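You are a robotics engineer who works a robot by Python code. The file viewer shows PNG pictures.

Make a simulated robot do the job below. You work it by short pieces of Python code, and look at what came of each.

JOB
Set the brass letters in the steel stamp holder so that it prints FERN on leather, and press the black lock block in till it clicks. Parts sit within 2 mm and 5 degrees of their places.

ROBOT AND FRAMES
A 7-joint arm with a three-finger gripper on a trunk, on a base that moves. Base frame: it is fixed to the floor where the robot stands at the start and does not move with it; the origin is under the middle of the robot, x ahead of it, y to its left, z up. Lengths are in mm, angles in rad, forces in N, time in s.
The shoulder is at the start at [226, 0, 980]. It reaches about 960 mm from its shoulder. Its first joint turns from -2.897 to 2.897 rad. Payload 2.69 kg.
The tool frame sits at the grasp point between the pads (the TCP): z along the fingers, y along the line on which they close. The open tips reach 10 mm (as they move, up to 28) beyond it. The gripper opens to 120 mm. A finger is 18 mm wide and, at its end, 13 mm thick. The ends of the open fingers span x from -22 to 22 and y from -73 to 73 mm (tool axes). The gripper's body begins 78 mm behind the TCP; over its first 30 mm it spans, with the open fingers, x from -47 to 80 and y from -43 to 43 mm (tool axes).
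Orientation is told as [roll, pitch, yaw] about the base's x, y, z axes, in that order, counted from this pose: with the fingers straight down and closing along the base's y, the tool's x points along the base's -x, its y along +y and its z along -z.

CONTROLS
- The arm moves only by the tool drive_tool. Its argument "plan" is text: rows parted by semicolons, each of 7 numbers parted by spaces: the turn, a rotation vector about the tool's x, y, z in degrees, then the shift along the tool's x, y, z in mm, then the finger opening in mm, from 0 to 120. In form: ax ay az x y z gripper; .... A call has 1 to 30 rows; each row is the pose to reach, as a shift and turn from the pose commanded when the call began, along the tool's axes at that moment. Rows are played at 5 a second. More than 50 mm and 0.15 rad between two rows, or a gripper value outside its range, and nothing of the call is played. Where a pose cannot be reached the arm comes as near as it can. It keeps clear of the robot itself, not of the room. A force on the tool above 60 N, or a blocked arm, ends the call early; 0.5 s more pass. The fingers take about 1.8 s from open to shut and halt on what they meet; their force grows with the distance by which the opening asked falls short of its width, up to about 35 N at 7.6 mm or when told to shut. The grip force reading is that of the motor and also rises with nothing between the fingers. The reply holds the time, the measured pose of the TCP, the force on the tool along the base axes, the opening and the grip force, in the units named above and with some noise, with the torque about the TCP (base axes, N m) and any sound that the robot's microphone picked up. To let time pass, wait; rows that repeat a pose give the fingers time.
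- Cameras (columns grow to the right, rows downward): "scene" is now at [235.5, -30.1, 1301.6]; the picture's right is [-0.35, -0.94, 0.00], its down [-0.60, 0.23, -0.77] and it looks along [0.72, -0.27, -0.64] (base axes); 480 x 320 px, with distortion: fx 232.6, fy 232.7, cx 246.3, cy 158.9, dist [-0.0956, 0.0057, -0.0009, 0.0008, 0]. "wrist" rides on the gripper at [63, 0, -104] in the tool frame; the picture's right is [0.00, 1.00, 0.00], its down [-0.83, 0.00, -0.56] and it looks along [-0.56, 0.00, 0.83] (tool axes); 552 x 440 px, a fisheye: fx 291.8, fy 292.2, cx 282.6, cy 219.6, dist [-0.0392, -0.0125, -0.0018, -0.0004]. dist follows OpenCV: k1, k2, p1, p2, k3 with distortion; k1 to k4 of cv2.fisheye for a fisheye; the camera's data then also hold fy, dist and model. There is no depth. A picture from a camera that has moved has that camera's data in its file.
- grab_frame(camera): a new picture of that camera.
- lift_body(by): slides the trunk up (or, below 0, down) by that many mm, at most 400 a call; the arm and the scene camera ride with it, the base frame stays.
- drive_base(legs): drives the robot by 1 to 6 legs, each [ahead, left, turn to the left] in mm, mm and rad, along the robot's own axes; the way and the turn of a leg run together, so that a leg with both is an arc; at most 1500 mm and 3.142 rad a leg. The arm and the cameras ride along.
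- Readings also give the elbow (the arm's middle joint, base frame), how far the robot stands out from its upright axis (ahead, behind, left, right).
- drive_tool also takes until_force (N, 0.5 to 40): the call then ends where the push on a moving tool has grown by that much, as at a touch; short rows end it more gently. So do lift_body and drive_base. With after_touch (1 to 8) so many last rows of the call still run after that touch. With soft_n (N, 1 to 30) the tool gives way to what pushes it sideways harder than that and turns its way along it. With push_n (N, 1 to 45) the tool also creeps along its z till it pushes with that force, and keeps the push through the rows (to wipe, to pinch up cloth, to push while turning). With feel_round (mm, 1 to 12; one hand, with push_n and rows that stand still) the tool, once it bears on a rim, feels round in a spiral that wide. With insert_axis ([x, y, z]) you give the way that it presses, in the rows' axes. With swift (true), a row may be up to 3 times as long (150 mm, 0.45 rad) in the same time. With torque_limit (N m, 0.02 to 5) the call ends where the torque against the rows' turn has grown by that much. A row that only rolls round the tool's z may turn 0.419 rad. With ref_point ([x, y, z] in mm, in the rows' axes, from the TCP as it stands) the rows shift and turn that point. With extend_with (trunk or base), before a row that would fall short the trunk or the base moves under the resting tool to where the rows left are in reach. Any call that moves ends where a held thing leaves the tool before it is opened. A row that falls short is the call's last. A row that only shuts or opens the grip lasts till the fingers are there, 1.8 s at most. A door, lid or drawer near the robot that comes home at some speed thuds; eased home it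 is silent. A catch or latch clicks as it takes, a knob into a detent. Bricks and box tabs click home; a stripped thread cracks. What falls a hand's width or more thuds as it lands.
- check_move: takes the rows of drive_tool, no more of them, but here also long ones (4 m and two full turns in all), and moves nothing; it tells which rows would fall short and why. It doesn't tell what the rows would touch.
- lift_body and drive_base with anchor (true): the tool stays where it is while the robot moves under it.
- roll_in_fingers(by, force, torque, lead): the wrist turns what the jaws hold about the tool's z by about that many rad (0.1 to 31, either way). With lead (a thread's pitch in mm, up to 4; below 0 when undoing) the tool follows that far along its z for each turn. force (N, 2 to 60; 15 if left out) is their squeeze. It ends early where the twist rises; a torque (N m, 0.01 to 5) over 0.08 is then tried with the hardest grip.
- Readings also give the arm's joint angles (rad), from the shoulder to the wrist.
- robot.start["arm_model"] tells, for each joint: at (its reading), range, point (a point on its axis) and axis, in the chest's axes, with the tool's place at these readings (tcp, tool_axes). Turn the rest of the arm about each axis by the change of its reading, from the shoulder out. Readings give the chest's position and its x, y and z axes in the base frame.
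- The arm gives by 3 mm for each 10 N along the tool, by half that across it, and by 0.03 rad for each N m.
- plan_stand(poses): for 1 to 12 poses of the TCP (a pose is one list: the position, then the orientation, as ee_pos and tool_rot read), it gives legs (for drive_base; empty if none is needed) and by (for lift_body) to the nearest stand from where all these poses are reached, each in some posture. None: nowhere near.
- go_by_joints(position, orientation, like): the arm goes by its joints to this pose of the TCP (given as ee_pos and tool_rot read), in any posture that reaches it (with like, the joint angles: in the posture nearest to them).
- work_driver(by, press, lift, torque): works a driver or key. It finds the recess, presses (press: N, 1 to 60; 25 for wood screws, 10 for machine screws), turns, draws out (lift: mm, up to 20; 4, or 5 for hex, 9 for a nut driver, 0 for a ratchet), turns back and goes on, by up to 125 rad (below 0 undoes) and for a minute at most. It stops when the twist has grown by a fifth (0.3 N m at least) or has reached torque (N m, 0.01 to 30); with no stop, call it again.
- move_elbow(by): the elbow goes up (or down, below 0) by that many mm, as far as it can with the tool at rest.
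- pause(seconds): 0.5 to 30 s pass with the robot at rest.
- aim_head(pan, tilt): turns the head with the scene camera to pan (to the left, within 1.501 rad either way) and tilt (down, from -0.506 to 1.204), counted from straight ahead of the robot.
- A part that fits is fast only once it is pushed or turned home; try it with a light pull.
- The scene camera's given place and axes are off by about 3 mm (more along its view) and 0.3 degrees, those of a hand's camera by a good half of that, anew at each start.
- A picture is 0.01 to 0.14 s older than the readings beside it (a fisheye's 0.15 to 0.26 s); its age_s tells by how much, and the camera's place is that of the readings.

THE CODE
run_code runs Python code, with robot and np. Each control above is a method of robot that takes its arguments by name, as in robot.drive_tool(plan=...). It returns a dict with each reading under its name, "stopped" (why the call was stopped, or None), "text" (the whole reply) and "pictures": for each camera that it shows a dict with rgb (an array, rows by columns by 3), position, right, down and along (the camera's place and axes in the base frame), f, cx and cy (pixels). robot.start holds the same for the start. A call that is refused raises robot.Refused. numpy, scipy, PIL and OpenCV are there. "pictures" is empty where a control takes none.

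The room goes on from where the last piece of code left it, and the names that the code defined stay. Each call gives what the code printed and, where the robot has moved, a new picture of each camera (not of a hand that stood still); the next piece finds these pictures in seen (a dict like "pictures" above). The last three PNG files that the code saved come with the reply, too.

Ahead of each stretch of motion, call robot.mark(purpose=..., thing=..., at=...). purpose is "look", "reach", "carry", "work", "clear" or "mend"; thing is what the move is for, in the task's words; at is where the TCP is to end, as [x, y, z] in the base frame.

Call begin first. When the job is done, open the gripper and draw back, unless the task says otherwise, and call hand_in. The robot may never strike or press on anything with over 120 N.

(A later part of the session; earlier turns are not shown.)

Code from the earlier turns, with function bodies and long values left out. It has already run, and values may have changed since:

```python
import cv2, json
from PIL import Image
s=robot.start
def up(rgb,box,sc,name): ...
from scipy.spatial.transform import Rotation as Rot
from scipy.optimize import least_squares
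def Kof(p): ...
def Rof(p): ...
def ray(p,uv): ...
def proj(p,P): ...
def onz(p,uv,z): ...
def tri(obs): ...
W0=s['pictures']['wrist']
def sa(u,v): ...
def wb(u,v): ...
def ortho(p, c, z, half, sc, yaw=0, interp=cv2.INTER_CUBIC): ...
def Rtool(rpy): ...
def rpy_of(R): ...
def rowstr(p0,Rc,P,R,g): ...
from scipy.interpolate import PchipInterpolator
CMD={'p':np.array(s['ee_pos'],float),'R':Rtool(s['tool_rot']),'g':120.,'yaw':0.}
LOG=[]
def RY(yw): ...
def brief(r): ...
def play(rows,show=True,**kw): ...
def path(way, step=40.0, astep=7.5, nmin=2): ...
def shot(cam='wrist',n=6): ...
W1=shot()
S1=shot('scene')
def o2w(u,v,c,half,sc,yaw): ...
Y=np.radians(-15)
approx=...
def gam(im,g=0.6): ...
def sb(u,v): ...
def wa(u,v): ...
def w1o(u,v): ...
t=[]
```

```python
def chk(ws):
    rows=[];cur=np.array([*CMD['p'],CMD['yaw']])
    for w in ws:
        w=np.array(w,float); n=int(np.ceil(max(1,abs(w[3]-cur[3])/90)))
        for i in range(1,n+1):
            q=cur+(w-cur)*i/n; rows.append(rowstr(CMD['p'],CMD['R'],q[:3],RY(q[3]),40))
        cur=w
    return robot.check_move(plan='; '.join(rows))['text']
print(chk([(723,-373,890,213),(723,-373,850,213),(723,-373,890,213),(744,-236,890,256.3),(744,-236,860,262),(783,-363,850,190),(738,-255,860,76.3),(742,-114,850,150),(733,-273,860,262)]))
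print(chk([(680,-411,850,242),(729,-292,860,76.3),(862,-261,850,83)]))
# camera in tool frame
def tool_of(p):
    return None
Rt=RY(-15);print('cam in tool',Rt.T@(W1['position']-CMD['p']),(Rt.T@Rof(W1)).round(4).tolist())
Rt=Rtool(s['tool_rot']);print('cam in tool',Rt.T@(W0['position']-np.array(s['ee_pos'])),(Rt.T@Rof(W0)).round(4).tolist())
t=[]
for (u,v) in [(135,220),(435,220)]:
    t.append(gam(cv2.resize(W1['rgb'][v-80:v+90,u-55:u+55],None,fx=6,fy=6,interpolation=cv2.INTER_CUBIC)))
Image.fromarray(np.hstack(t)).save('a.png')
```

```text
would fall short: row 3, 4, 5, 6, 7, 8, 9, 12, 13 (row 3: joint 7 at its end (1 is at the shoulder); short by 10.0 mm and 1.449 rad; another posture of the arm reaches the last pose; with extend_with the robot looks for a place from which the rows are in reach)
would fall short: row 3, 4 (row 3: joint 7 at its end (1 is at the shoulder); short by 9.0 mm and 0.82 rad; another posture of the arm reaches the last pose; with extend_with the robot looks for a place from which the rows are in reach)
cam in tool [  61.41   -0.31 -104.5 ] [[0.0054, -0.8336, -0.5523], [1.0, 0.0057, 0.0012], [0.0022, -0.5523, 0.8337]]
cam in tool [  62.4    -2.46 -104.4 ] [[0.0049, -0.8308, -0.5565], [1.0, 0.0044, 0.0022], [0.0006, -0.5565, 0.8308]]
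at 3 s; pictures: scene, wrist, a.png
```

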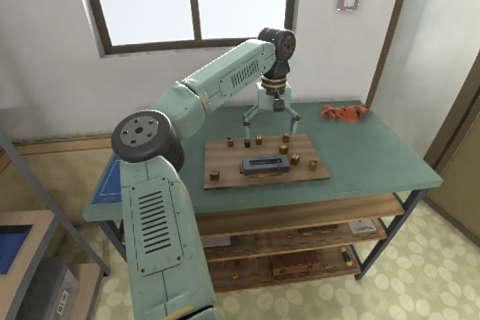

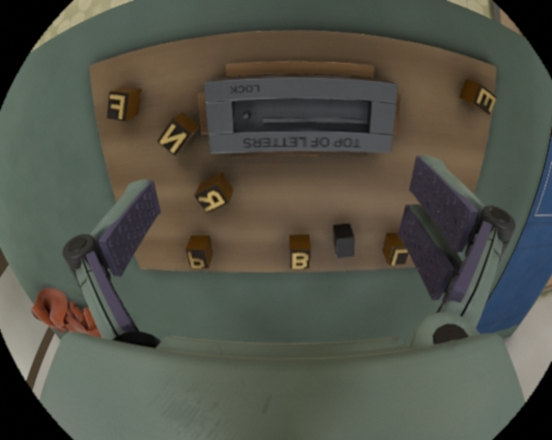

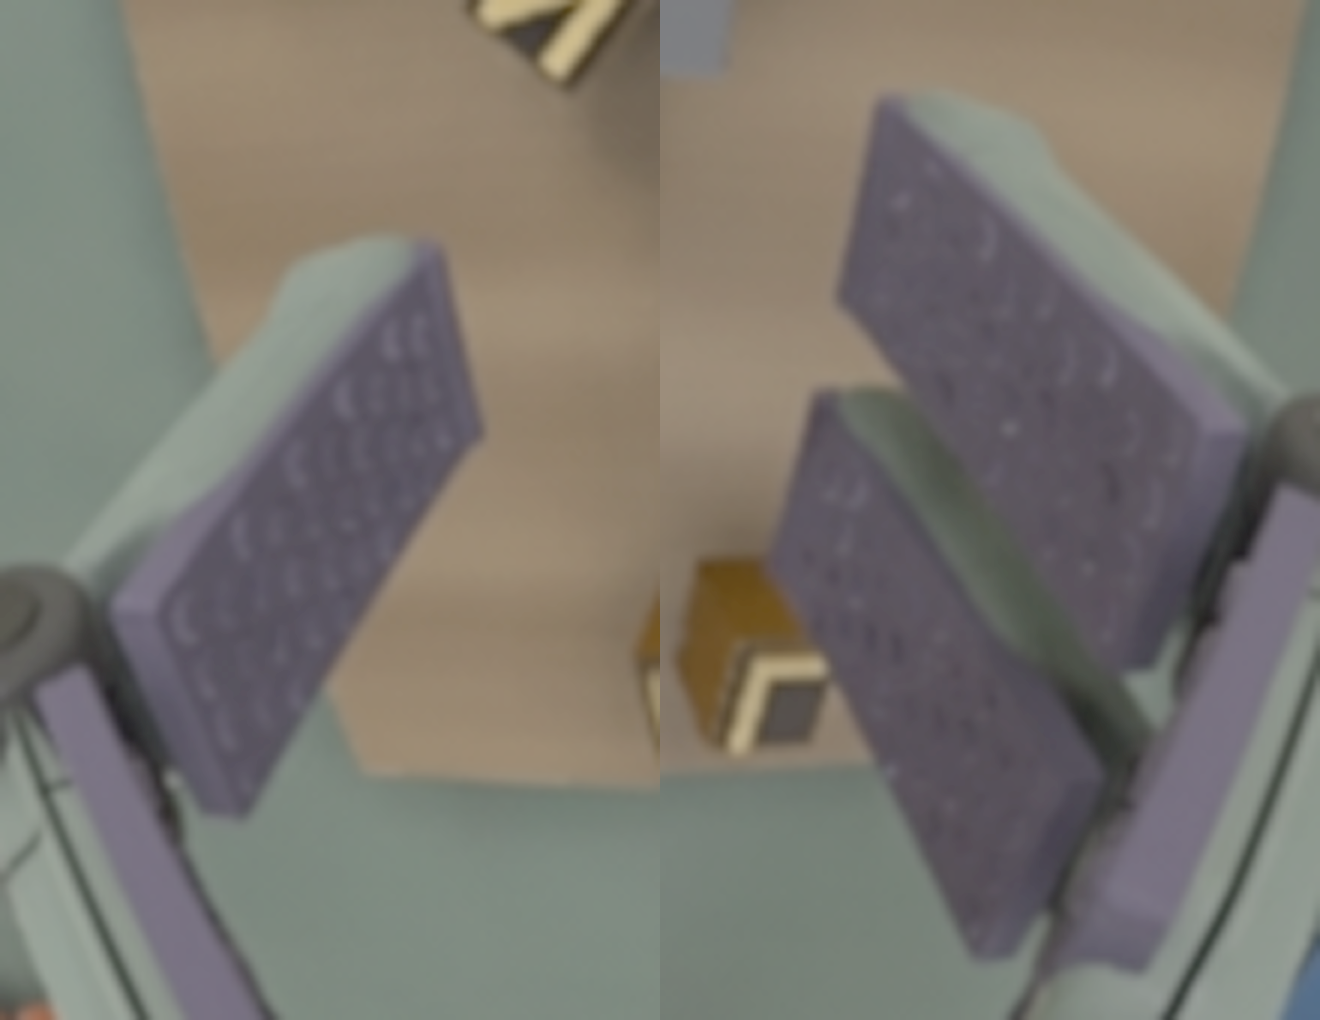

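```python
def planstr(rows):
    out=[];prev=np.zeros(3)
    for P,R,g in rows:
        rv=np.degrees(Rot.from_matrix(CMD['R'].T@R).as_rotvec()); a=np.linalg.norm(rv)
        if a>1e-6:
            alt=rv/a*(a-360)
            if np.linalg.norm(alt-prev)<np.linalg.norm(rv-prev): rv=alt
        prev=rv; d=CMD['R'].T@(np.array(P,float)-CMD['p'])
        out.append(' '.join('%.3f'%x for x in [*rv,*d,g]))
    return '; '.join(out)
def play(rows,show=True,**kw):
    r=robot.drive_tool(plan=planstr(rows),**kw)
    if r['stopped'] is None:
        CMD['p']=np.array(rows[-1][0],float);CMD['R']=rows[-1][1]
    else:
        CMD['p']=np.array(r['ee_pos'],float);CMD['R']=Rtool(r['tool_rot'])
    CMD['g']=rows[-1][2]
    y=np.degrees(rpy_of(CMD['R'])[2]); CMD['yaw']=y+360 if y<-65 else y
    LOG.append(r)
    if show: print('\n'.join(l for l in r['text'].split('\n') if not l.startswith(('trunk','stands','chest axes','head'))))
    return r
def chk(ws):
    rows=[];cur=np.array([*CMD['p'],CMD['yaw']])
    for w in ws:
        w=np.array(w,float); n=int(np.ceil(max(1,abs(w[3]-cur[3])/90)))
        for i in range(1,n+1):
            q=cur+(w-cur)*i/n; rows.append((q[:3],RY(q[3]),40))
        cur=w
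    return robot.check_move(plan=planstr(rows))['text']
print(chk([(723,-373,890,213),(723,-373,850,213),(723,-373,890,213),(744,-236,890,256.3),(744,-236,860,262),(783,-363,850,190),(738,-255,860,76.3),(742,-114,850,150),(733,-273,860,262)]))
print(chk([(680,-411,850,242),(729,-292,860,76.3),(862,-261,850,83)]))
# nominal camera in the tool frame
a=np.arcsin(0.556)
WT=dict(W1);WT.update(position=np.array([63.,0,-104]),right=np.array([0,1.,0]),down=np.array([-np.cos(a),0,-np.sin(a)]),along=np.array([-np.sin(a),0,np.cos(a)]))
def ony(p,uv,y):
    d=ray(p,uv); t=(y-p['position'][1])/d[:,1]; return p['position']+d*t[:,None]
L=np.array([(440,243),(486,432),(155,612),(243,818)]);L=(L+.5)/6-.5+[80,140]
Rr=np.array([(880,96),(836,298),(1205,438),(815,392),(767,568),(1100,772),(980,962)])-[660,0];Rr=(Rr+.5)/6-.5+[380,140]
print(ony(WT,L,-60));print(ony(WT,Rr,60))
```

```text
every row is in reach
every row is in reach
[[  9.34 -60.     9.06]
 [ -8.16 -60.     9.45]
 [  9.99 -60.   -38.12]
 [ -5.99 -60.   -38.2 ]]
[[ 21.28  60.     9.98]
 [  3.76  60.    10.46]
 [ 21.56  60.   -38.03]
 [ -4.86  60.    10.33]
 [-23.06  60.    10.9 ]
 [ -0.09  60.   -40.47]
 [-19.72  60.   -37.93]]
at 3 s; pictures: scene, wrist
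```

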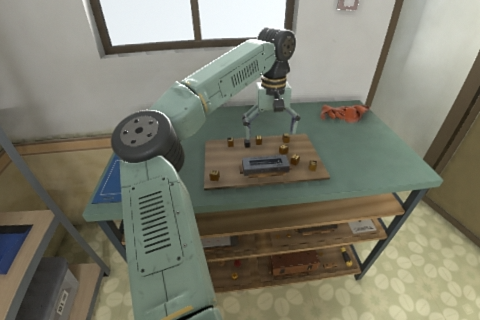

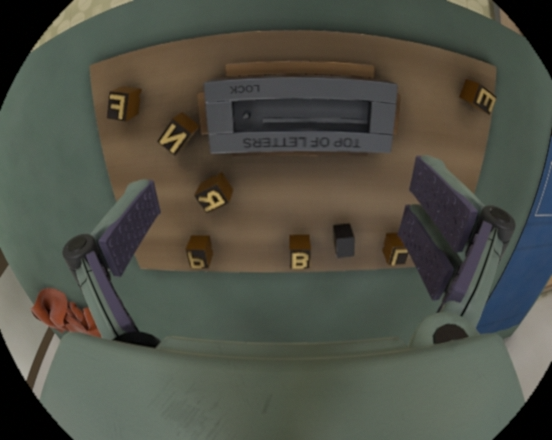

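```python
def path(way,step=40.,astep=8.2,nmin=2,ease=.3):
    W=np.array([[*CMD['p'],CMD['yaw'],CMD['g']]]+[list(w) for w in way],float)
    L=np.maximum(np.linalg.norm(np.diff(W[:,:3],axis=0),axis=1)/step,np.abs(np.diff(W[:,3]))/astep)
    L=np.maximum(L,1.5); t=np.r_[0,np.cumsum(L)]
    f=PchipInterpolator(t,W); D=f(np.linspace(0,t[-1],600))
    ds=np.maximum(np.linalg.norm(np.diff(D[:,:3],axis=0),axis=1)/step,np.abs(np.diff(D[:,3]))/astep)+1e-6
    S=np.r_[0,np.cumsum(ds)]
    while True:
        n=max(nmin,int(np.ceil(S[-1]*(1+.5*ease))))
        if n<=30 or ease<=0: break
        ease=max(0,ease-.05)
    u=np.linspace(0,1,n+1); u=(1-ease)*u+ease*(3*u*u-2*u**3)
    Q=np.array([np.interp(u*S[-1],S,D[:,j]) for j in range(5)]).T
    return [(q[:3],RY(q[3]),float(np.clip(q[4],0,120))) for q in Q[1:]]
robot.mark(purpose='reach',thing='brass letter N',at=[723,-373.5,850])
rows=path([(723,-373.5,888,213,36)]);print(len(rows))
r=play(rows)
W2=shot();S2=shot('scene')
print('cam in tool',CMD['R'].T@(W2['position']-CMD['p']),(CMD['R'].T@Rof(W2)).round(4).tolist())
YH=np.radians(-13.7)
Image.fromarray(np.hstack([gam(ortho(p,(725,-345),833,(80,100),4,YH)) for p in (W1,W2)])).save('a.png')
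up(gam(W2['rgb']),(170,110,400,300),5,'b.png')
```

```text
30
time_s: 9.2
ee_pos: [722.7, -373.7, 887.5]
tool_rot: [-0.003, -0.005, -2.567]
contact_force: [0.0, -0.9, 0.6]
moment: [0.02, -0.01, -0.02]
opening: 35.7
gripper_force: 0.0
joint angles: [0.052, 1.948, 1.733, 1.169, 1.159, 1.578, -1.765]
elbow: [562.4, -53.5, 1106.0]
joints allow a turn about the tool's z of: [4.712, -1.222]
robot x, y, heading: [-1.2, 1.7, -0.001]
chest position: [124.9, 1.4, 979.6]
cam in tool [  62.43    1.91 -103.8 ] [[0.0035, -0.8298, -0.558], [1.0, 0.0042, 0.0001], [0.0022, -0.558, 0.8298]]
at 9 s; pictures: scene, wrist, a.png, b.png
```

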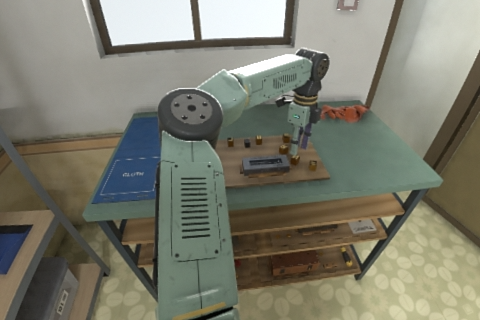

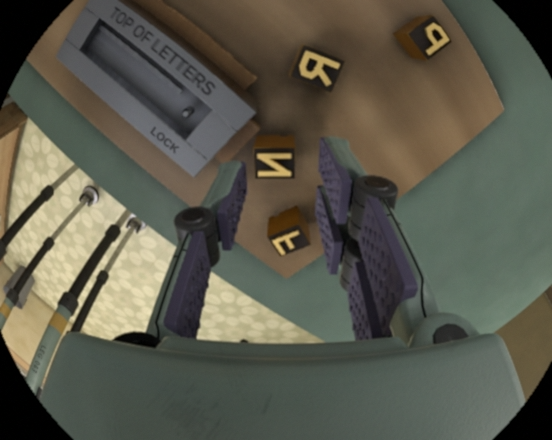

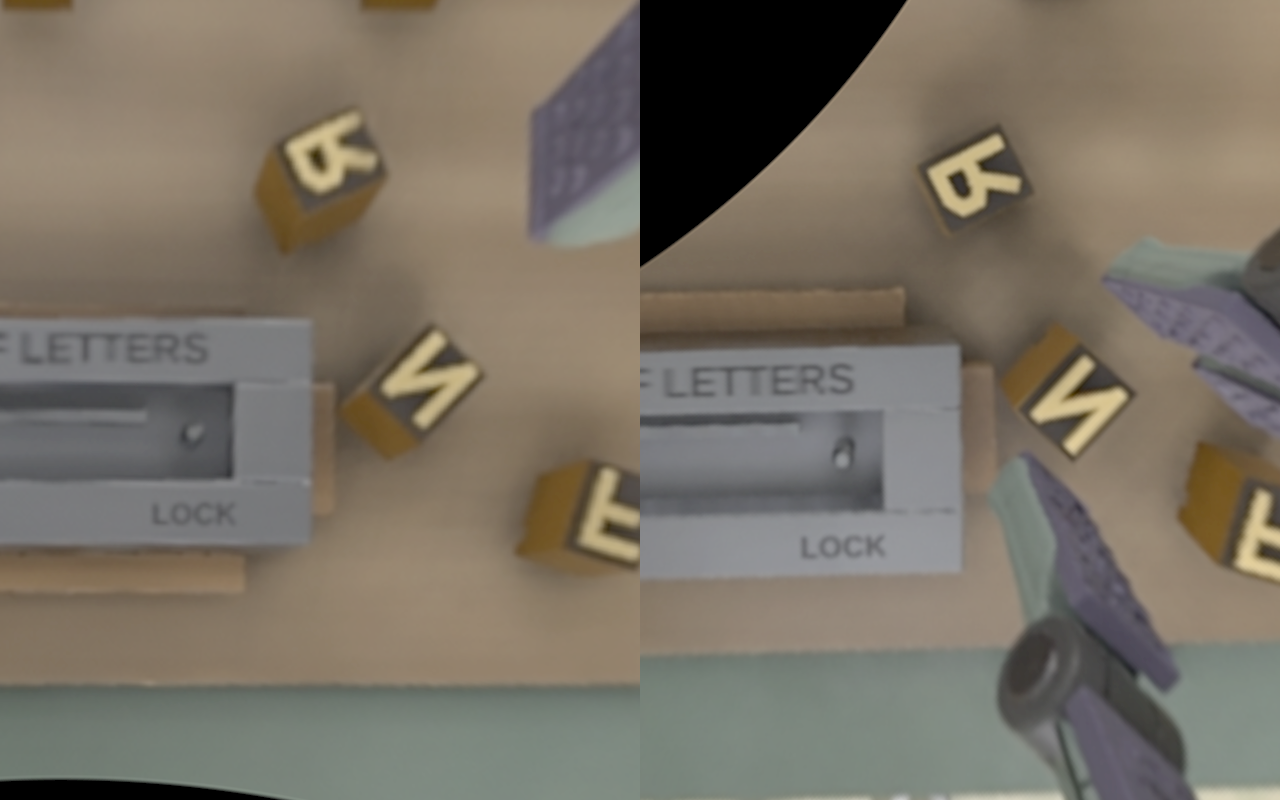

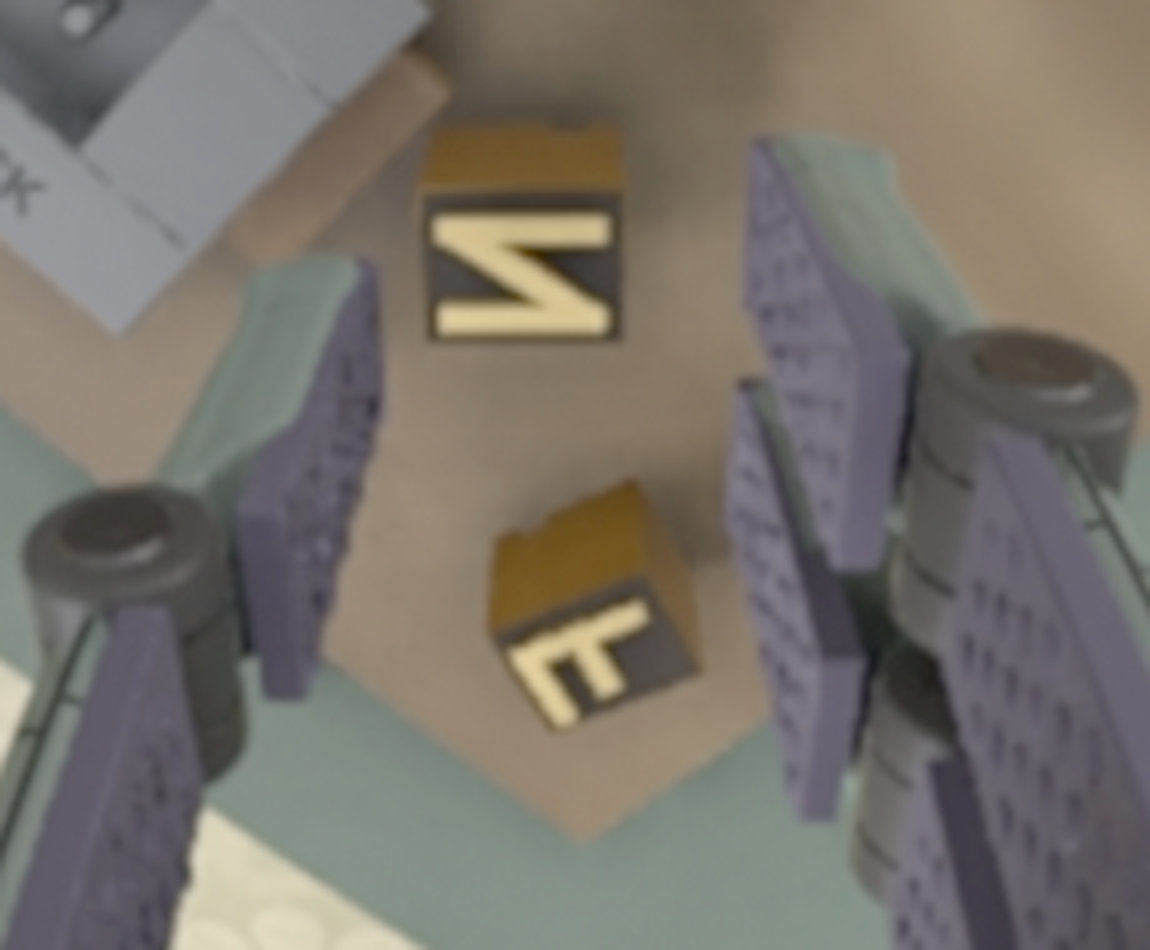

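```python
def w2b(u,v): return np.array([170+(u+.5)/5-.5,110+(v+.5)/5-.5])
print(ony(WT,[w2b(377,262),w2b(385,405),w2b(280,515),w2b(306,698)],-18))
print(ony(WT,[w2b(752,140),w2b(742,302),w2b(862,352),w2b(840,570),w2b(736,382),w2b(725,520),w2b(822,658),w2b(803,820)],18))
def onx(p,uv,x):
    d=ray(p,uv); t=(np.array(x)-p['position'][0])/d[:,0]; return p['position']+d*t[:,None]
print(onx(WT,[w2b(377,262),w2b(385,405),w2b(752,140),w2b(742,302),w2b(736,382),w2b(725,520)],[9,-9,22,4,-4,-22]))
CH=(733,-275)
Image.fromarray(gam(ortho(W1,(725,-320),833,(130,85),5,YH))).save('a.png')
Image.fromarray(gam(ortho(W2,(725,-320),833,(130,85),5,YH))).save('b.png')
up(gam(S2['rgb']),(240,90,340,190),10,'c.png')
```

```text
[[  9.84 -18.    25.  ]
 [ -5.32 -18.    24.18]
 [ 14.34 -18.   -27.29]
 [ -1.03 -18.   -26.75]]
[[ 20.48  18.    30.45]
 [  2.78  18.    31.32]
 [ 24.9   18.   -25.49]
 [  9.53  18.   -26.41]
 [ -6.85  18.    32.18]
 [-25.04  18.    33.67]
 [  0.68  18.   -24.42]
 [-13.9   18.   -25.72]]
[[  9.   -18.28  27.03]
 [ -9.   -18.97  31.08]
 [ 22.    17.36  25.64]
 [  4.    17.64  28.58]
 [ -4.    17.27  26.63]
 [-22.    17.38  28.92]]
at 9 s; pictures: a.png, b.png, c.png
```

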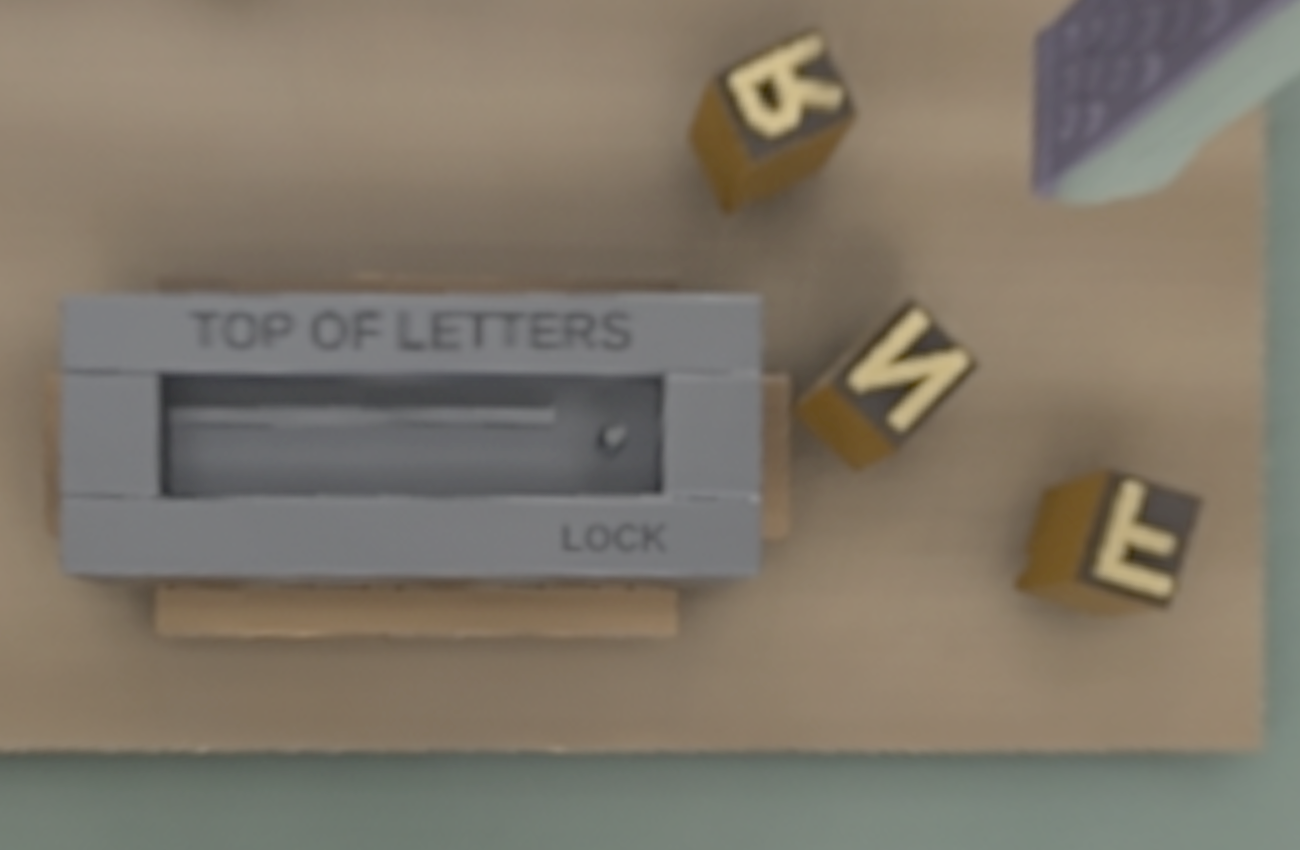

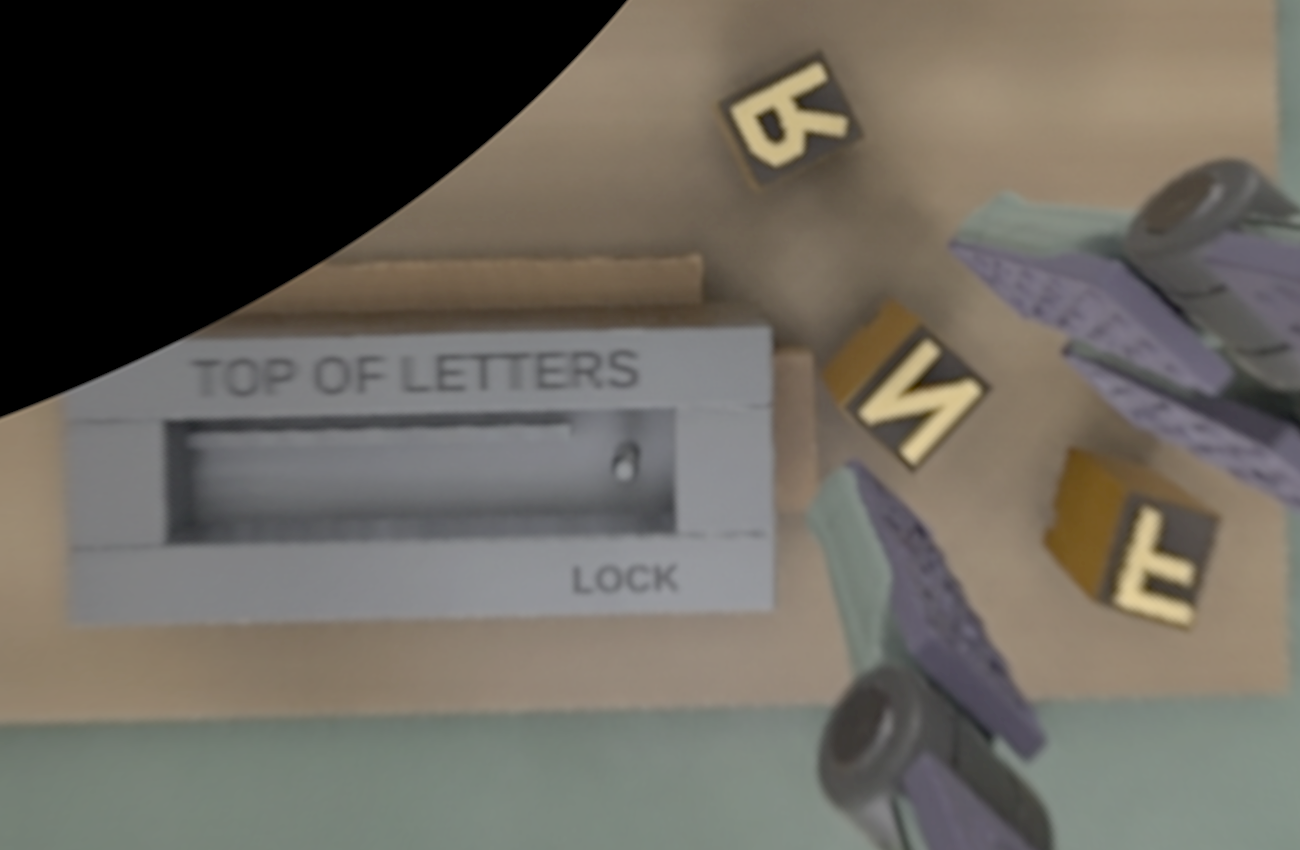

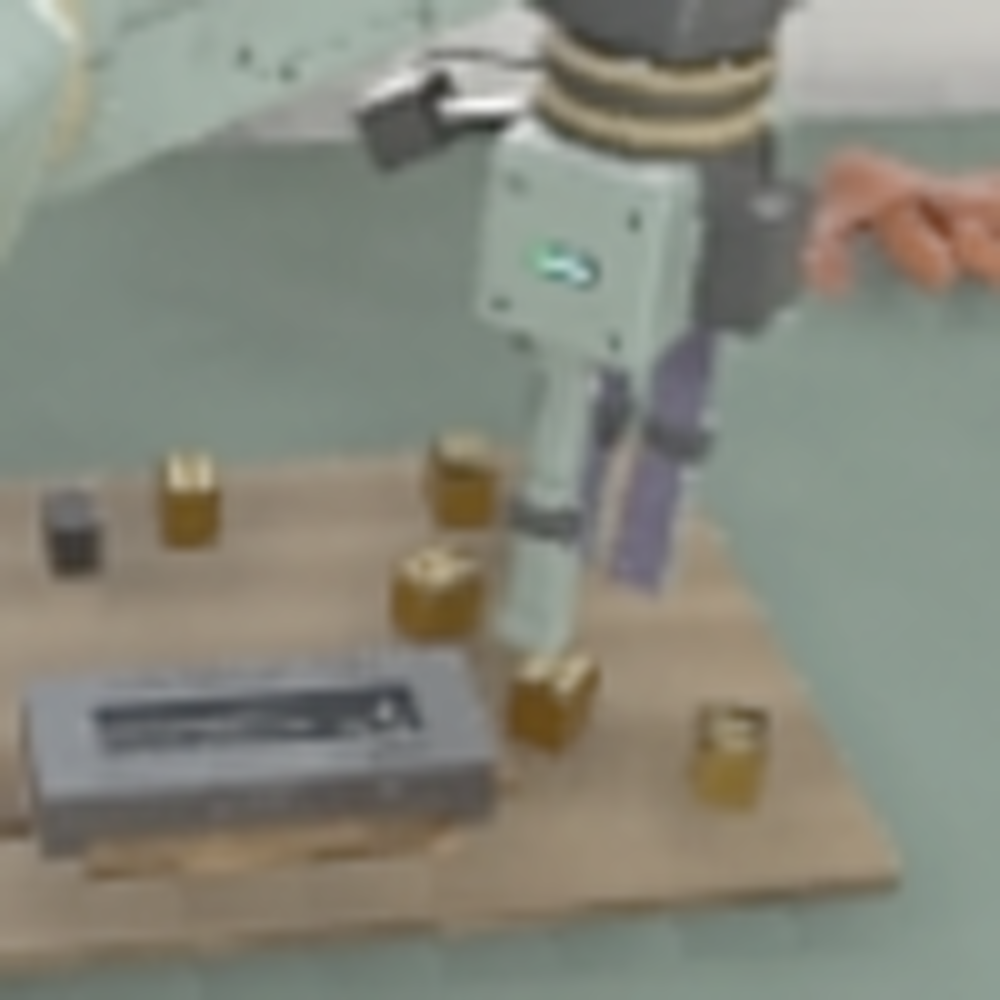

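```python
def oa(p,u,v): return proj(p,[*o2w(u,v,(725,-320),(130,85),5,YH),833])[0]
# holder frame: u right, v far, w up; origin mid-slot on the top face
HO=np.array([732.,-274.5,833.]); YH0=np.radians(-13.0)
RH=np.array([[np.sin(YH0),-np.cos(YH0),0],[np.cos(YH0),np.sin(YH0),0],[0,0,1]]).T
def camH(p,x):
    q=dict(p); R=Rot.from_rotvec(np.array(x[3:6])*1e-2).as_matrix()@RH.T@Rof(p)
    q['position']=RH.T@(p['position']-HO)+x[:3]; q['right'],q['down'],q['along']=R.T; return q
def box(c,ang,w,d,z):
    # ang: direction of the letter's top, deg CCW from +v. corners: top-left, top-right, bottom-right, bottom-left
    a=np.radians(ang); r=np.array([np.cos(a),np.sin(a)]); t=np.array([-np.sin(a),np.cos(a)])
    return np.array([[*(np.array(c)+sx*w/2*r+sy*d/2*t),z] for sx,sy in[(-1,1),(1,1),(1,-1),(-1,-1)]])
names=['SL','SW','HL','HW','lw','ld','zt','zb','Nu','Nv','Na','Ru','Rv','Ra','Fu','Fv','Fa','bu','bv','ru','rv','rz','pu','pv','pz']
x0=[101,24.5,140,56,18,23,-1,-25,98,12,-43,74,67,114,146,-21,163,190,-70,30,6,-10,42,0,-6]
def model(m):
    P={}
    for i in range(4):
        P['H%d'%i]=box((0,0),0,m['HL'],m['HW'],0)[i];P['S%d'%i]=box((0,0),0,m['SL'],m['SW'],0)[i]
        for n in 'NRF':
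            P[n+'t%d'%i]=box((m[n+'u'],m[n+'v']),m[n+'a'],m['lw'],m['ld'],m['zt'])[i]
            P[n+'b%d'%i]=box((m[n+'u'],m[n+'v']),m[n+'a'],m['lw'],m['ld'],m['zb'])[i]
    P['b']=[m['bu'],m['bv'],m['zb']];P['r']=[m['ru'],m['rv'],m['rz']];P['p']=[m['pu'],m['pv'],m['pz']]
    return P
O1=dict(H0=(63,296),H1=(762,295),H2=(761,574),H3=(63,574),S0=(161,374),S1=(665,375),S2=(664,495),S3=(161,495),Nt0=(913,299),Nt1=(979,362),Nt2=(893,447),Nt3=(828,381),Nb2=(862,470),Nb3=(798,405),Rt3=(857,114),Rt0=(755,161),Rt1=(714,80),Rb0=(729,214),Rb1=(691,135),Ft2=(1113,470),Ft3=(1202,497),Ft0=(1168,607),Ft1=(1082,582),Fb1=(1017,585),Fb2=(1045,487),b=(1263,749),r=(555,414),p=(615,435))
O2=dict(H1=(771,325),H2=(774,609),H3=(72,627),S0=(164,421),S1=(676,408),S2=(677,533),S3=(166,545),Nt0=(925,322),Nt1=(992,386),Nt2=(914,472),Nt3=(845,408),Nb0=(893,299),Nb3=(823,372),Rt2=(822,51),Rt3=(864,136),Rt0=(761,187),Rt1=(720,102),Ft2=(1130,488),Ft3=(1220,514),Ft0=(1190,628),Ft1=(1098,603),Fb2=(1072,448),Fb1=(1045,545),b=(1289,692),r=(572,429),p=(624,470))
O1={k:oa(W1,*v) for k,v in O1.items()};O2={k:oa(W2,*v) for k,v in O2.items()}
def res(x):
    m=dict(zip(names,x[12:]));P=model(m);out=[]
    for p,O,c in((W1,O1,x[:6]),(W2,O2,x[6:12])):
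        out.append(((proj(camH(p,c),[P[k] for k in O])-np.array(list(O.values())))/.4).ravel())
    out.append((x[:3]-x[6:9])/np.array([3,3,1.5]));out.append(x[[3,4,9,10]]/1.);out.append((x[:3]+x[6:9])/60)
    return np.concatenate(out)
sol=least_squares(res,np.r_[np.zeros(12),x0]);print(sol.x[:6],sol.x[6:12],np.sqrt(np.mean(sol.fun**2)))
M=dict(zip(names,sol.x[12:]));print({k:round(v,2) for k,v in M.items()})
```

```text
[ 2.01  0.31 -8.57 -0.06  0.22  1.28] [-2.5   2.08 -8.62  0.08 -0.17 -1.18] 0.9275155960139256
{'SL': np.float64(96.65), 'SW': np.float64(23.35), 'HL': np.float64(133.56), 'HW': np.float64(53.58), 'lw': np.float64(18.14), 'ld': np.float64(22.15), 'zt': np.float64(-1.27), 'zb': np.float64(-23.32), 'Nu': np.float64(94.87), 'Nv': np.float64(12.4), 'Na': np.float64(-44.59), 'Ru': np.float64(72.01), 'Rv': np.float64(65.81), 'Ra': np.float64(115.15), 'Fu': np.float64(140.07), 'Fv': np.float64(-19.6), 'Fa': np.float64(163.29), 'bu': np.float64(180.57), 'bv': np.float64(-61.54), 'ru': np.float64(27.79), 'rv': np.float64(5.76), 'rz': np.float64(-7.07), 'pu': np.float64(38.63), 'pv': np.float64(0.1), 'pz': np.float64(-0.22)}
at 9 s; pictures: none, as the robot has not moved
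```

```python
from scipy.ndimage import map_coordinates, gaussian_filter1d
def samp(img,uv):
    return np.stack([map_coordinates(img[...,c].astype(float),[uv[...,1],uv[...,0]],order=3,mode='nearest') for c in range(3)],-1)
def find_edges(cam,P,T,Nn,rng=3.,ok=None,thr=3.):
    # P points, T tangents, Nn normals pointing into the material
    uv=proj(cam,P); t=proj(cam,P+T*.1)-uv; t/=np.linalg.norm(t,axis=1)[:,None]
    n=np.c_[-t[:,1],t[:,0]]; n*=np.sign(((proj(cam,P+Nn*.1)-uv)*n).sum(1))[:,None]
    sx=np.arange(-rng-2.5,rng+2.51,.125)
    G=uv[:,None,None]+sx[None,:,None,None]*n[:,None,None]+np.array([-1,0,1])[None,None,:,None]*t[:,None,None]
    pr=samp(cam['rgb'],G).mean(2)
    g=np.linalg.norm(gaussian_filter1d(pr,3,axis=1,order=1),axis=2)*8
    g2=np.where(np.abs(sx)<=rng,g,0); i=g2.argmax(1); k=np.arange(len(P))
    good=(np.abs(sx[i])<rng-.1)&(g[k,i]>thr)&(uv[:,0]>4)&(uv[:,0]<547)&(uv[:,1]>4)&(uv[:,1]<330)
    ci=pr[k,np.clip(i+17,0,len(sx)-1)];co=pr[k,np.clip(i-17,0,len(sx)-1)]
    if ok is not None: good&=ok(ci,co)
    return uv+sx[i][:,None]*n,n,good,ci,co
def rect_samples(C,inward=True,step=2.,marg=1.5,sides=range(4),ns=None):
    P=[];T=[];Nn=[];I=[];c=C.mean(0)
    for i in sides:
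        a,b=C[i],C[(i+1)%4];L=np.linalg.norm(b-a);t=(b-a)/L
        n=c-a-((c-a)@t)*t;n/=np.linalg.norm(n)
        for u in np.linspace(marg,L-marg,ns[i%2]):
            P.append(a+u*t);T.append(t);Nn.append(n if inward else -n);I.append(i)
    return np.array(P),np.array(T),np.array(Nn),np.array(I)
def cat(*L): return [np.concatenate(x) for x in zip(*L)]
def holder_samples(m): return cat(rect_samples(box((m.get('Hu',0),m.get('Hv',0)),0,m['HL'],m['HW'],0),True,ns=(50,20)),rect_samples(box((0,0),0,m['SL'],m['SW'],0),False,ns=(50,14)))
def purple(c): return (c[:,2]>c[:,1]*1.13)&(c[:,0]>c[:,1]*1.04)
def green(c): return (c[:,1]>c[:,0]*1.06)&(c[:,1]>c[:,2]*1.03)
def ok_holder(ci,co):
    g=(ci[:,2]>ci[:,0]*1.0)&(np.abs(ci[:,1]/ci[:,0]-1.03)<.05)
    med=np.median(ci[g].mean(1)) if g.any() else 0
    return g&(np.abs(ci.mean(1)/med-1)<.4)&~purple(co)&~green(co)&(co.mean(1)>8)
def ok_face(ci,co): return (co[:,0]>ci[:,0]*.9)&(co[:,0]>co[:,2]*1.2)
def all_samples(m):
    return [(holder_samples(m),ok_holder,2.5)]+[(rect_samples(box((m[n+'u'],m[n+'v']),m[n+'a'],m['lw'],m['ld'],m['zt']),True,ns=(8,10)),ok_face,1.2) for n in 'NRF']
x=sol.x.copy()
for it in range(3):
    m=dict(zip(names,x[12:]));E=[]
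    for p,c in((W1,x[:6]),(W2,x[6:12])):
        E.append([find_edges(camH(p,c),*S[:3],rng=rg,ok=ok) for S,ok,rg in all_samples(m)])
    def res2(x):
        m=dict(zip(names,x[12:]));out=[res(x)];A=all_samples(m)
        for p,c,EE in((W1,x[:6],E[0]),(W2,x[6:12],E[1])):
            cam=camH(p,c)
            for (S,_,_),(e,n,g,_,_) in zip(A,EE): out.append(((proj(cam,S[0])-e)*n).sum(1)[g]/.3)
        return np.concatenate(out)
    so=least_squares(res2,x,loss='soft_l1');x=so.x
print(x[:6],x[6:12],np.sqrt(np.mean(so.fun**2)),[[e[2].sum() for e in EE] for EE in E])
M=dict(zip(names,x[12:]));print({k:float(round(v,2)) for k,v in M.items()})
XB=x.copy()
# hand-eye
Rc=np.array([[0.0046,-0.8314,-0.5556],[1.0,0.0048,0.0012],[0.0017,-0.5556,0.8314]]);U,_,Vt=np.linalg.svd(Rc);RCT=U@Vt
PCT=np.array([62.8,0.3,-104.])
def camT(p):
    q=dict(p);q['position']=PCT.copy();q['right'],q['down'],q['along']=RCT.T;return q
print(ony(camT(W1),L[:2],-60),ony(camT(W1),Rr[[0,1,3,4]],60))
print(onx(camT(W1),[w2b(377,262),w2b(752,140),w2b(742,302),w2b(736,382)],[8.8,21.8,4.2,-4.2]))
def toolH(cam):
    R=Rof(cam)@RCT.T; return cam['position']-R@PCT,R
tp,tR=toolH(camH(W2,x[6:12]));print(tp,tR)
print('N in tool',tR.T@(np.array([M['Nu'],M['Nv'],M['zt']])-tp), 'tool y dir',np.degrees(np.arctan2(-tR[0,1],tR[1,1])))
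```

```text
[ 2.66  0.41 -9.17 -0.08  0.35  1.34] [-1.46  2.22 -8.89 -0.02  0.37 -1.27] 0.8896023578860098 [[np.int64(258), np.int64(24), np.int64(24), np.int64(32)], [np.int64(226), np.int64(27), np.int64(36), np.int64(27)]]
{'SL': 96.73, 'SW': 23.78, 'HL': 133.48, 'HW': 53.74, 'lw': 18.45, 'ld': 22.42, 'zt': -1.58, 'zb': -23.57, 'Nu': 94.83, 'Nv': 12.13, 'Na': -44.02, 'Ru': 71.9, 'Rv': 65.97, 'Ra': 115.04, 'Fu': 139.95, 'Fv': -19.7, 'Fa': 163.16, 'bu': 180.33, 'bv': -61.3, 'ru': 28.0, 'rv': 5.74, 'rz': -7.18, 'pu': 38.83, 'pv': 0.08, 'pz': -0.39}
[[  8.59 -60.     9.66]
 [ -9.11 -60.    10.22]] [[ 21.62  60.     9.53]
 [  4.26  60.     9.86]
 [ -4.26  60.     9.67]
 [-22.21  60.    10.07]]
[[  8.8  -17.95  26.96]
 [ 21.8   17.69  26.13]
 [  4.2   17.91  28.06]
 [ -4.2   17.69  26.96]]
[97.6  15.75 45.93] [[-0.71  0.7  -0.  ]
 [ 0.7   0.71 -0.  ]
 [-0.   -0.   -1.  ]]
N in tool [-0.57 -4.37 47.53] tool y dir -44.78763448614717
at 9 s; pictures: none, as the robot has not moved
```

```python
def rel(d,dyaw=0,g=None):
    P=CMD['p']+RY(CMD['yaw'])@np.array(d,float); return (*P,CMD['yaw']+dyaw,CMD['g'] if g is None else g)
r=play(path([rel((-0.6,-4.2,15),0.6,30)],step=8))
W3=shot()
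def fit_cam(p,c0,items,rngs=(7,4,2.5,1.5),tilt0=(0,.3),verbose=True):
    # items: list of (samples, ok); gives the camera in the holder frame
    c=np.array(c0,float)
    for rg in rngs:
        cam=camH(p,c);E=[find_edges(cam,*S[:3],rng=rg,ok=ok) for S,ok in items]
        def f(c):
            cam=camH(p,c)
            return np.concatenate([((proj(cam,S[0])-e)*n).sum(1)[g]/max(.3,rg*.2) for (S,_),(e,n,g,_,_) in zip(items,E)]+[np.repeat((c[3:5]-tilt0)/1.,12),(c[:3]-c0[:3])/5,[(c[5]-c0[5])/2]])
        so=least_squares(f,c,loss='cauchy');c=so.x
    if verbose: print('cam fit',c,[int(e[2].sum()) for e in E],'med res px %.2f'%(np.median(np.abs(so.fun))*.3))
    return c,camH(p,c)
def draw(cam,polys,boxx,sc,name,g=.6):
    x0,y0,x1,y1=boxx
    im=cv2.resize(gam(cam['rgb'][y0:y1,x0:x1],g),None,fx=sc,fy=sc,interpolation=cv2.INTER_CUBIC)
    for C,col in polys:
        C=np.array(C)
        for i in range(len(C)):
            a,b=C[i],C[(i+1)%len(C)]
            uv=(proj(cam,np.linspace(a,b,max(2,int(np.linalg.norm(b-a)/1.5))))-[x0,y0]+.5)*sc-.5
            for q in uv: cv2.circle(im,(int(round(q[0])),int(round(q[1]))),1,col,-1)
    Image.fromarray(im).save(name)
def hpolys(): return [(box((0,0),0,M['HL'],M['HW'],0),(0,255,255)),(box((0,0),0,M['SL'],M['SW'],0),(0,255,255))]
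def lbox(n,z=None): return box((M[n+'u'],M[n+'v']),M[n+'a'],M['lw'],M['ld'],M['zt'] if z is None else z)
def litem(n): return (rect_samples(lbox(n),True,ns=(10,12)),ok_face)
HI=(holder_samples(M),ok_holder)
c3,cam=fit_cam(W3,XB[6:12],[HI]);c3,cam=fit_cam(W3,c3,[HI]+[litem(n) for n in 'NRF'],rngs=(1.5,1.2))
tp,tR=toolH(cam);print(tp,'N in tool',tR.T@(lbox('N').mean(0)-tp),np.degrees(np.arctan2(-tR[0,1],tR[1,1])))
draw(cam,hpolys()+[(lbox(n),(255,0,0)) for n in 'NRF'],(20,0,420,300),3,'a.png')
```

```text
time_s: 10.3
ee_pos: [719.7, -370.9, 872.9]
tool_rot: [-0.004, -0.004, -2.556]
contact_force: [-1.3, 0.4, -0.3]
moment: [0.02, 0.02, -0.03]
opening: 30.3
gripper_force: 0.0
joint angles: [0.031, 1.936, 1.742, 1.213, 1.168, 1.55, -1.794]
elbow: [562.8, -42.0, 1102.2]
joints allow a turn about the tool's z of: [4.712, -1.222]
robot x, y, heading: [-1.2, 1.7, -0.001]
chest position: [124.9, 1.4, 979.6]
cam fit [-2.33  1.22 -8.07  0.19  0.07  1.1 ] [223] med res px 0.12
cam fit [-1.64  1.06 -8.15  0.28  0.42  0.94] [223, 34, 44, 34] med res px 0.16
[95.67 11.66 31.91] N in tool [ 0.91 -0.16 33.5 ] -42.94113430009878
at 10 s; pictures: scene, wrist, a.png
```

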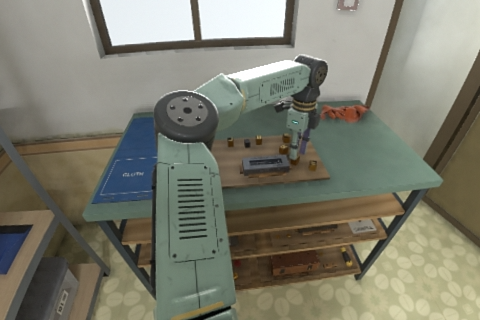

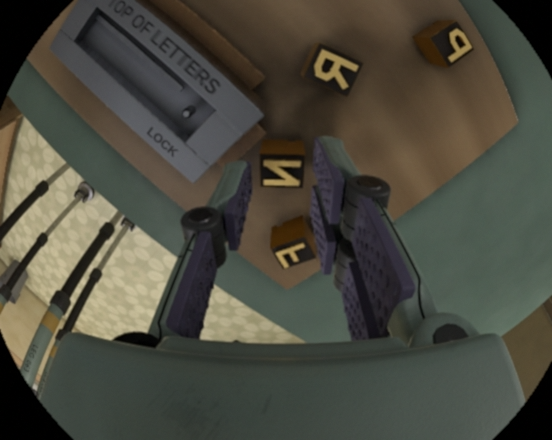

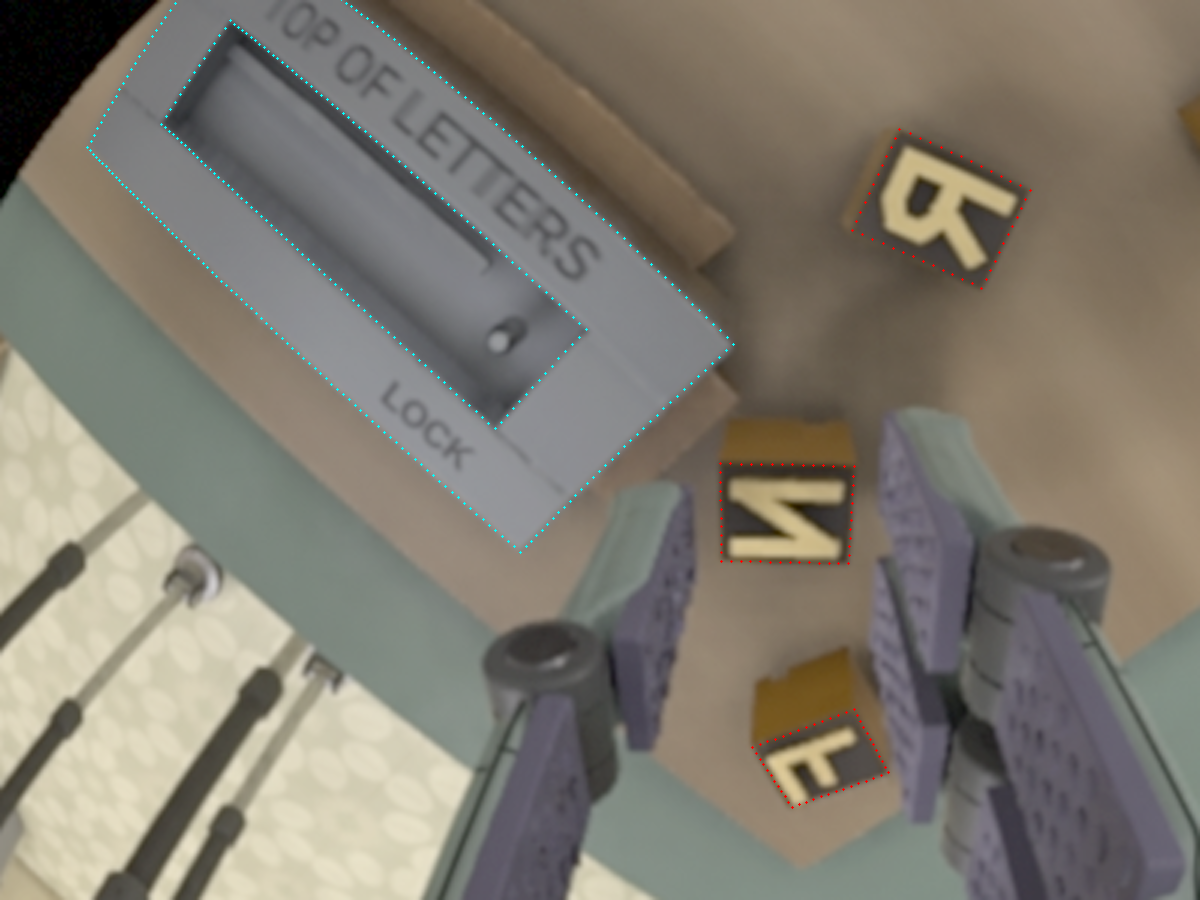

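```python
r=play(path([rel((0.9,-0.1,14.5),-0.6)],step=6),until_force=6)
W4=shot()
c4,cam=fit_cam(W4,c3,[HI]);c4,cam=fit_cam(W4,c4,[HI]+[litem(n) for n in 'NR'],rngs=(1.5,1.2))
tp,tR=toolH(cam);d=tR.T@(lbox('N').mean(0)-tp);print(tp,'N in tool',d,np.degrees(np.arctan2(-tR[0,1],tR[1,1])))
def grip(g,n=1): return play([(CMD['p'],CMD['R'],g)]*n)
if r['stopped'] is None and np.hypot(*d[:2])<1.5:
    r=grip(18.,2)
    W5=shot()
    up(gam(W5['rgb']),(170,110,400,300),5,'b.png')
```

```text
time_s: 11.3
ee_pos: [721.8, -370.3, 858.9]
tool_rot: [-0.004, -0.001, -2.566]
contact_force: [-0.7, -0.3, -0.4]
moment: [-0.01, 0.0, -0.01]
opening: 30.3
gripper_force: 0.1
joint angles: [0.028, 1.918, 1.752, 1.223, 1.18, 1.529, -1.789]
elbow: [565.3, -43.4, 1096.4]
joints allow a turn about the tool's z of: [4.712, -1.222]
robot x, y, heading: [-1.2, 1.7, -0.001]
chest position: [124.9, 1.4, 979.6]
cam fit [-2.5   1.84 -5.71  0.18  0.01  1.23] [222] med res px 0.11
cam fit [-1.92  1.96 -6.06 -0.01  0.34  1.05] [222, 32, 43] med res px 0.08
[94.63 13.18 19.38] N in tool [-0.85 -0.57 20.96] -43.380317606490344
time_s: 12.5
ee_pos: [721.8, -370.3, 858.9]
tool_rot: [-0.004, -0.001, -2.566]
contact_force: [0.5, -0.1, 0.5]
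mean force: [-0.24, 0.09, 0.31]
moment: [-0.01, -0.02, 0.01]
opening: 23.9
gripper_force: 20.7
joint angles: [0.03, 1.918, 1.752, 1.223, 1.18, 1.529, -1.789]
elbow: [565.3, -43.4, 1096.4]
joints allow a turn about the tool's z of: [4.712, -1.222]
robot x, y, heading: [-1.2, 1.7, -0.001]
chest position: [124.9, 1.4, 979.6]
at 13 s; pictures: scene, wrist, b.png
```

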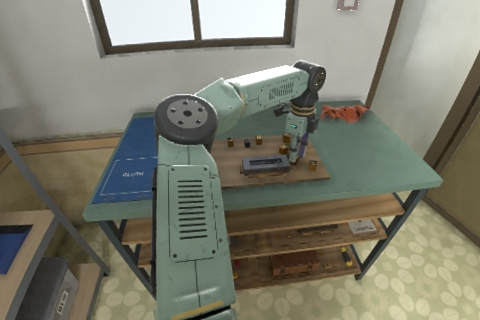

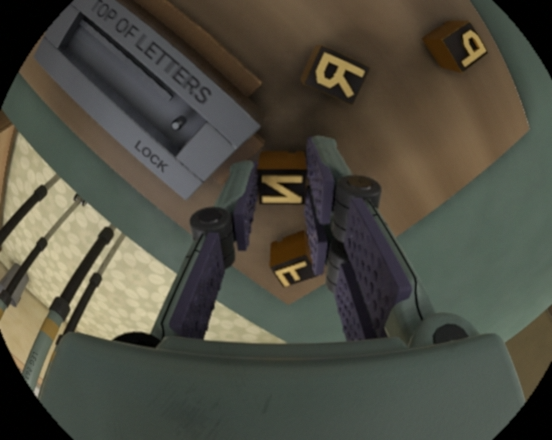

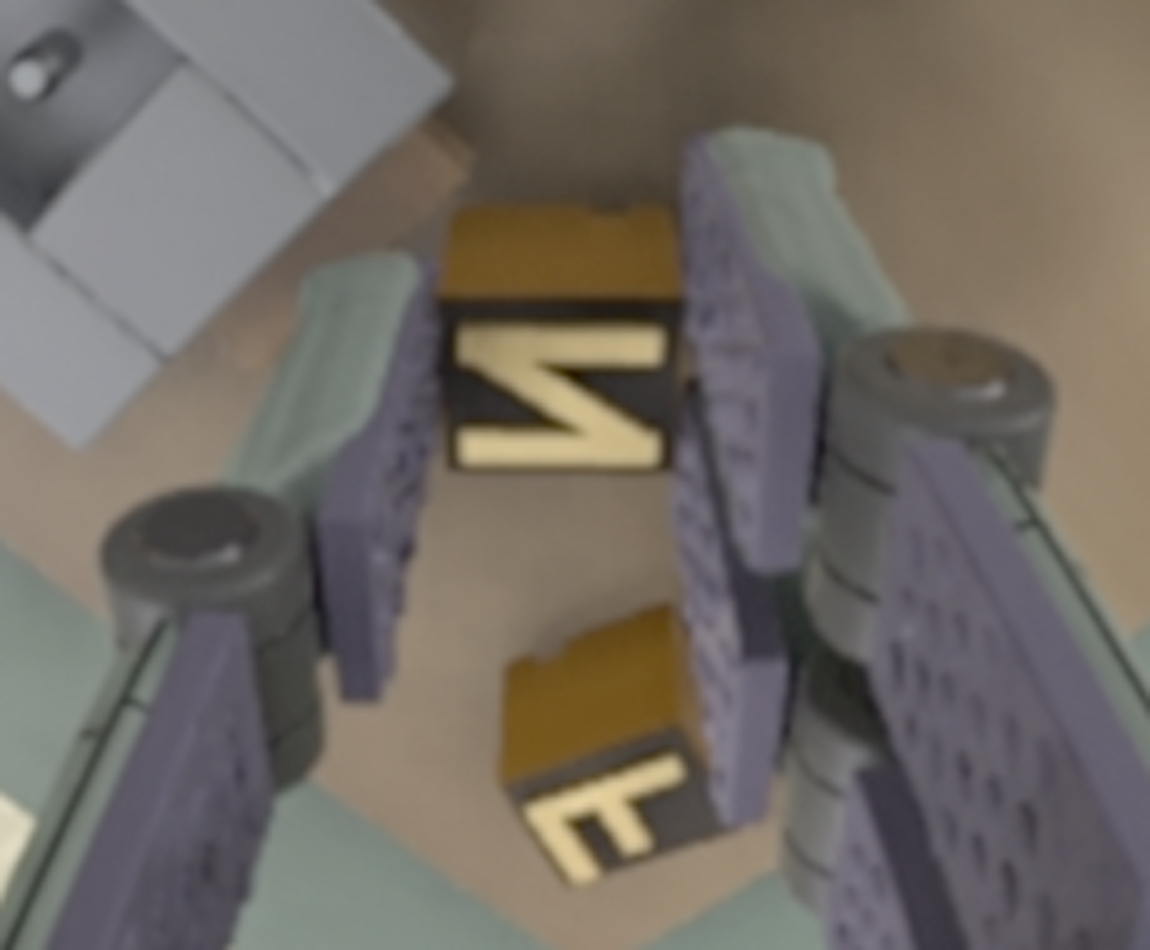

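```python
W5=shot(n=10)
print(onx(camT(W1),[w2b(437,258),w2b(688,138),w2b(680,382)],[8.8,21.8,-4.2]))
for z in (21,24,27,30):
    q=onz(camT(W5),[w2b(440,298),w2b(681,298),w2b(674,472),w2b(448,473)],z);print(z,q[:,:2].round(2).tolist())
for p in (W1,W2,W3,W4,W5): print(p['position'])
t=[gam(cv2.resize(p['rgb'][125:225,245:325],None,fx=8,fy=8,interpolation=cv2.INTER_CUBIC),.5) for p in (W4,W5)]
Image.fromarray(np.hstack(t)).save('a.png')
S5=shot('scene',10)
t=[gam(cv2.resize(p['rgb'][130:180,270:320],None,fx=13,fy=13,interpolation=cv2.INTER_CUBIC),.7) for p in (S1,S5)]
Image.fromarray(np.hstack(t)).save('b.png')
```

```text
[[  8.8  -12.14  27.82]
 [ 21.8   11.69  26.21]
 [ -4.2   11.98  26.79]]
21 [[7.52, -11.35], [7.63, 11.19], [-11.32, 11.31], [-11.56, -11.25]]
24 [[6.2, -11.63], [6.31, 11.45], [-13.1, 11.57], [-13.35, -11.53]]
27 [[4.87, -11.91], [4.99, 11.72], [-14.88, 11.84], [-15.13, -11.81]]
30 [[3.54, -12.19], [3.66, 11.98], [-16.66, 12.1], [-16.92, -12.09]]
[ 685.6 -274.4 1039.5]
[ 776.4 -341.1  991.8]
[ 772.7 -337.   977.1]
[ 773.9 -336.8  962.4]
[ 774.  -336.8  962.4]
at 13 s; pictures: a.png, b.png
```

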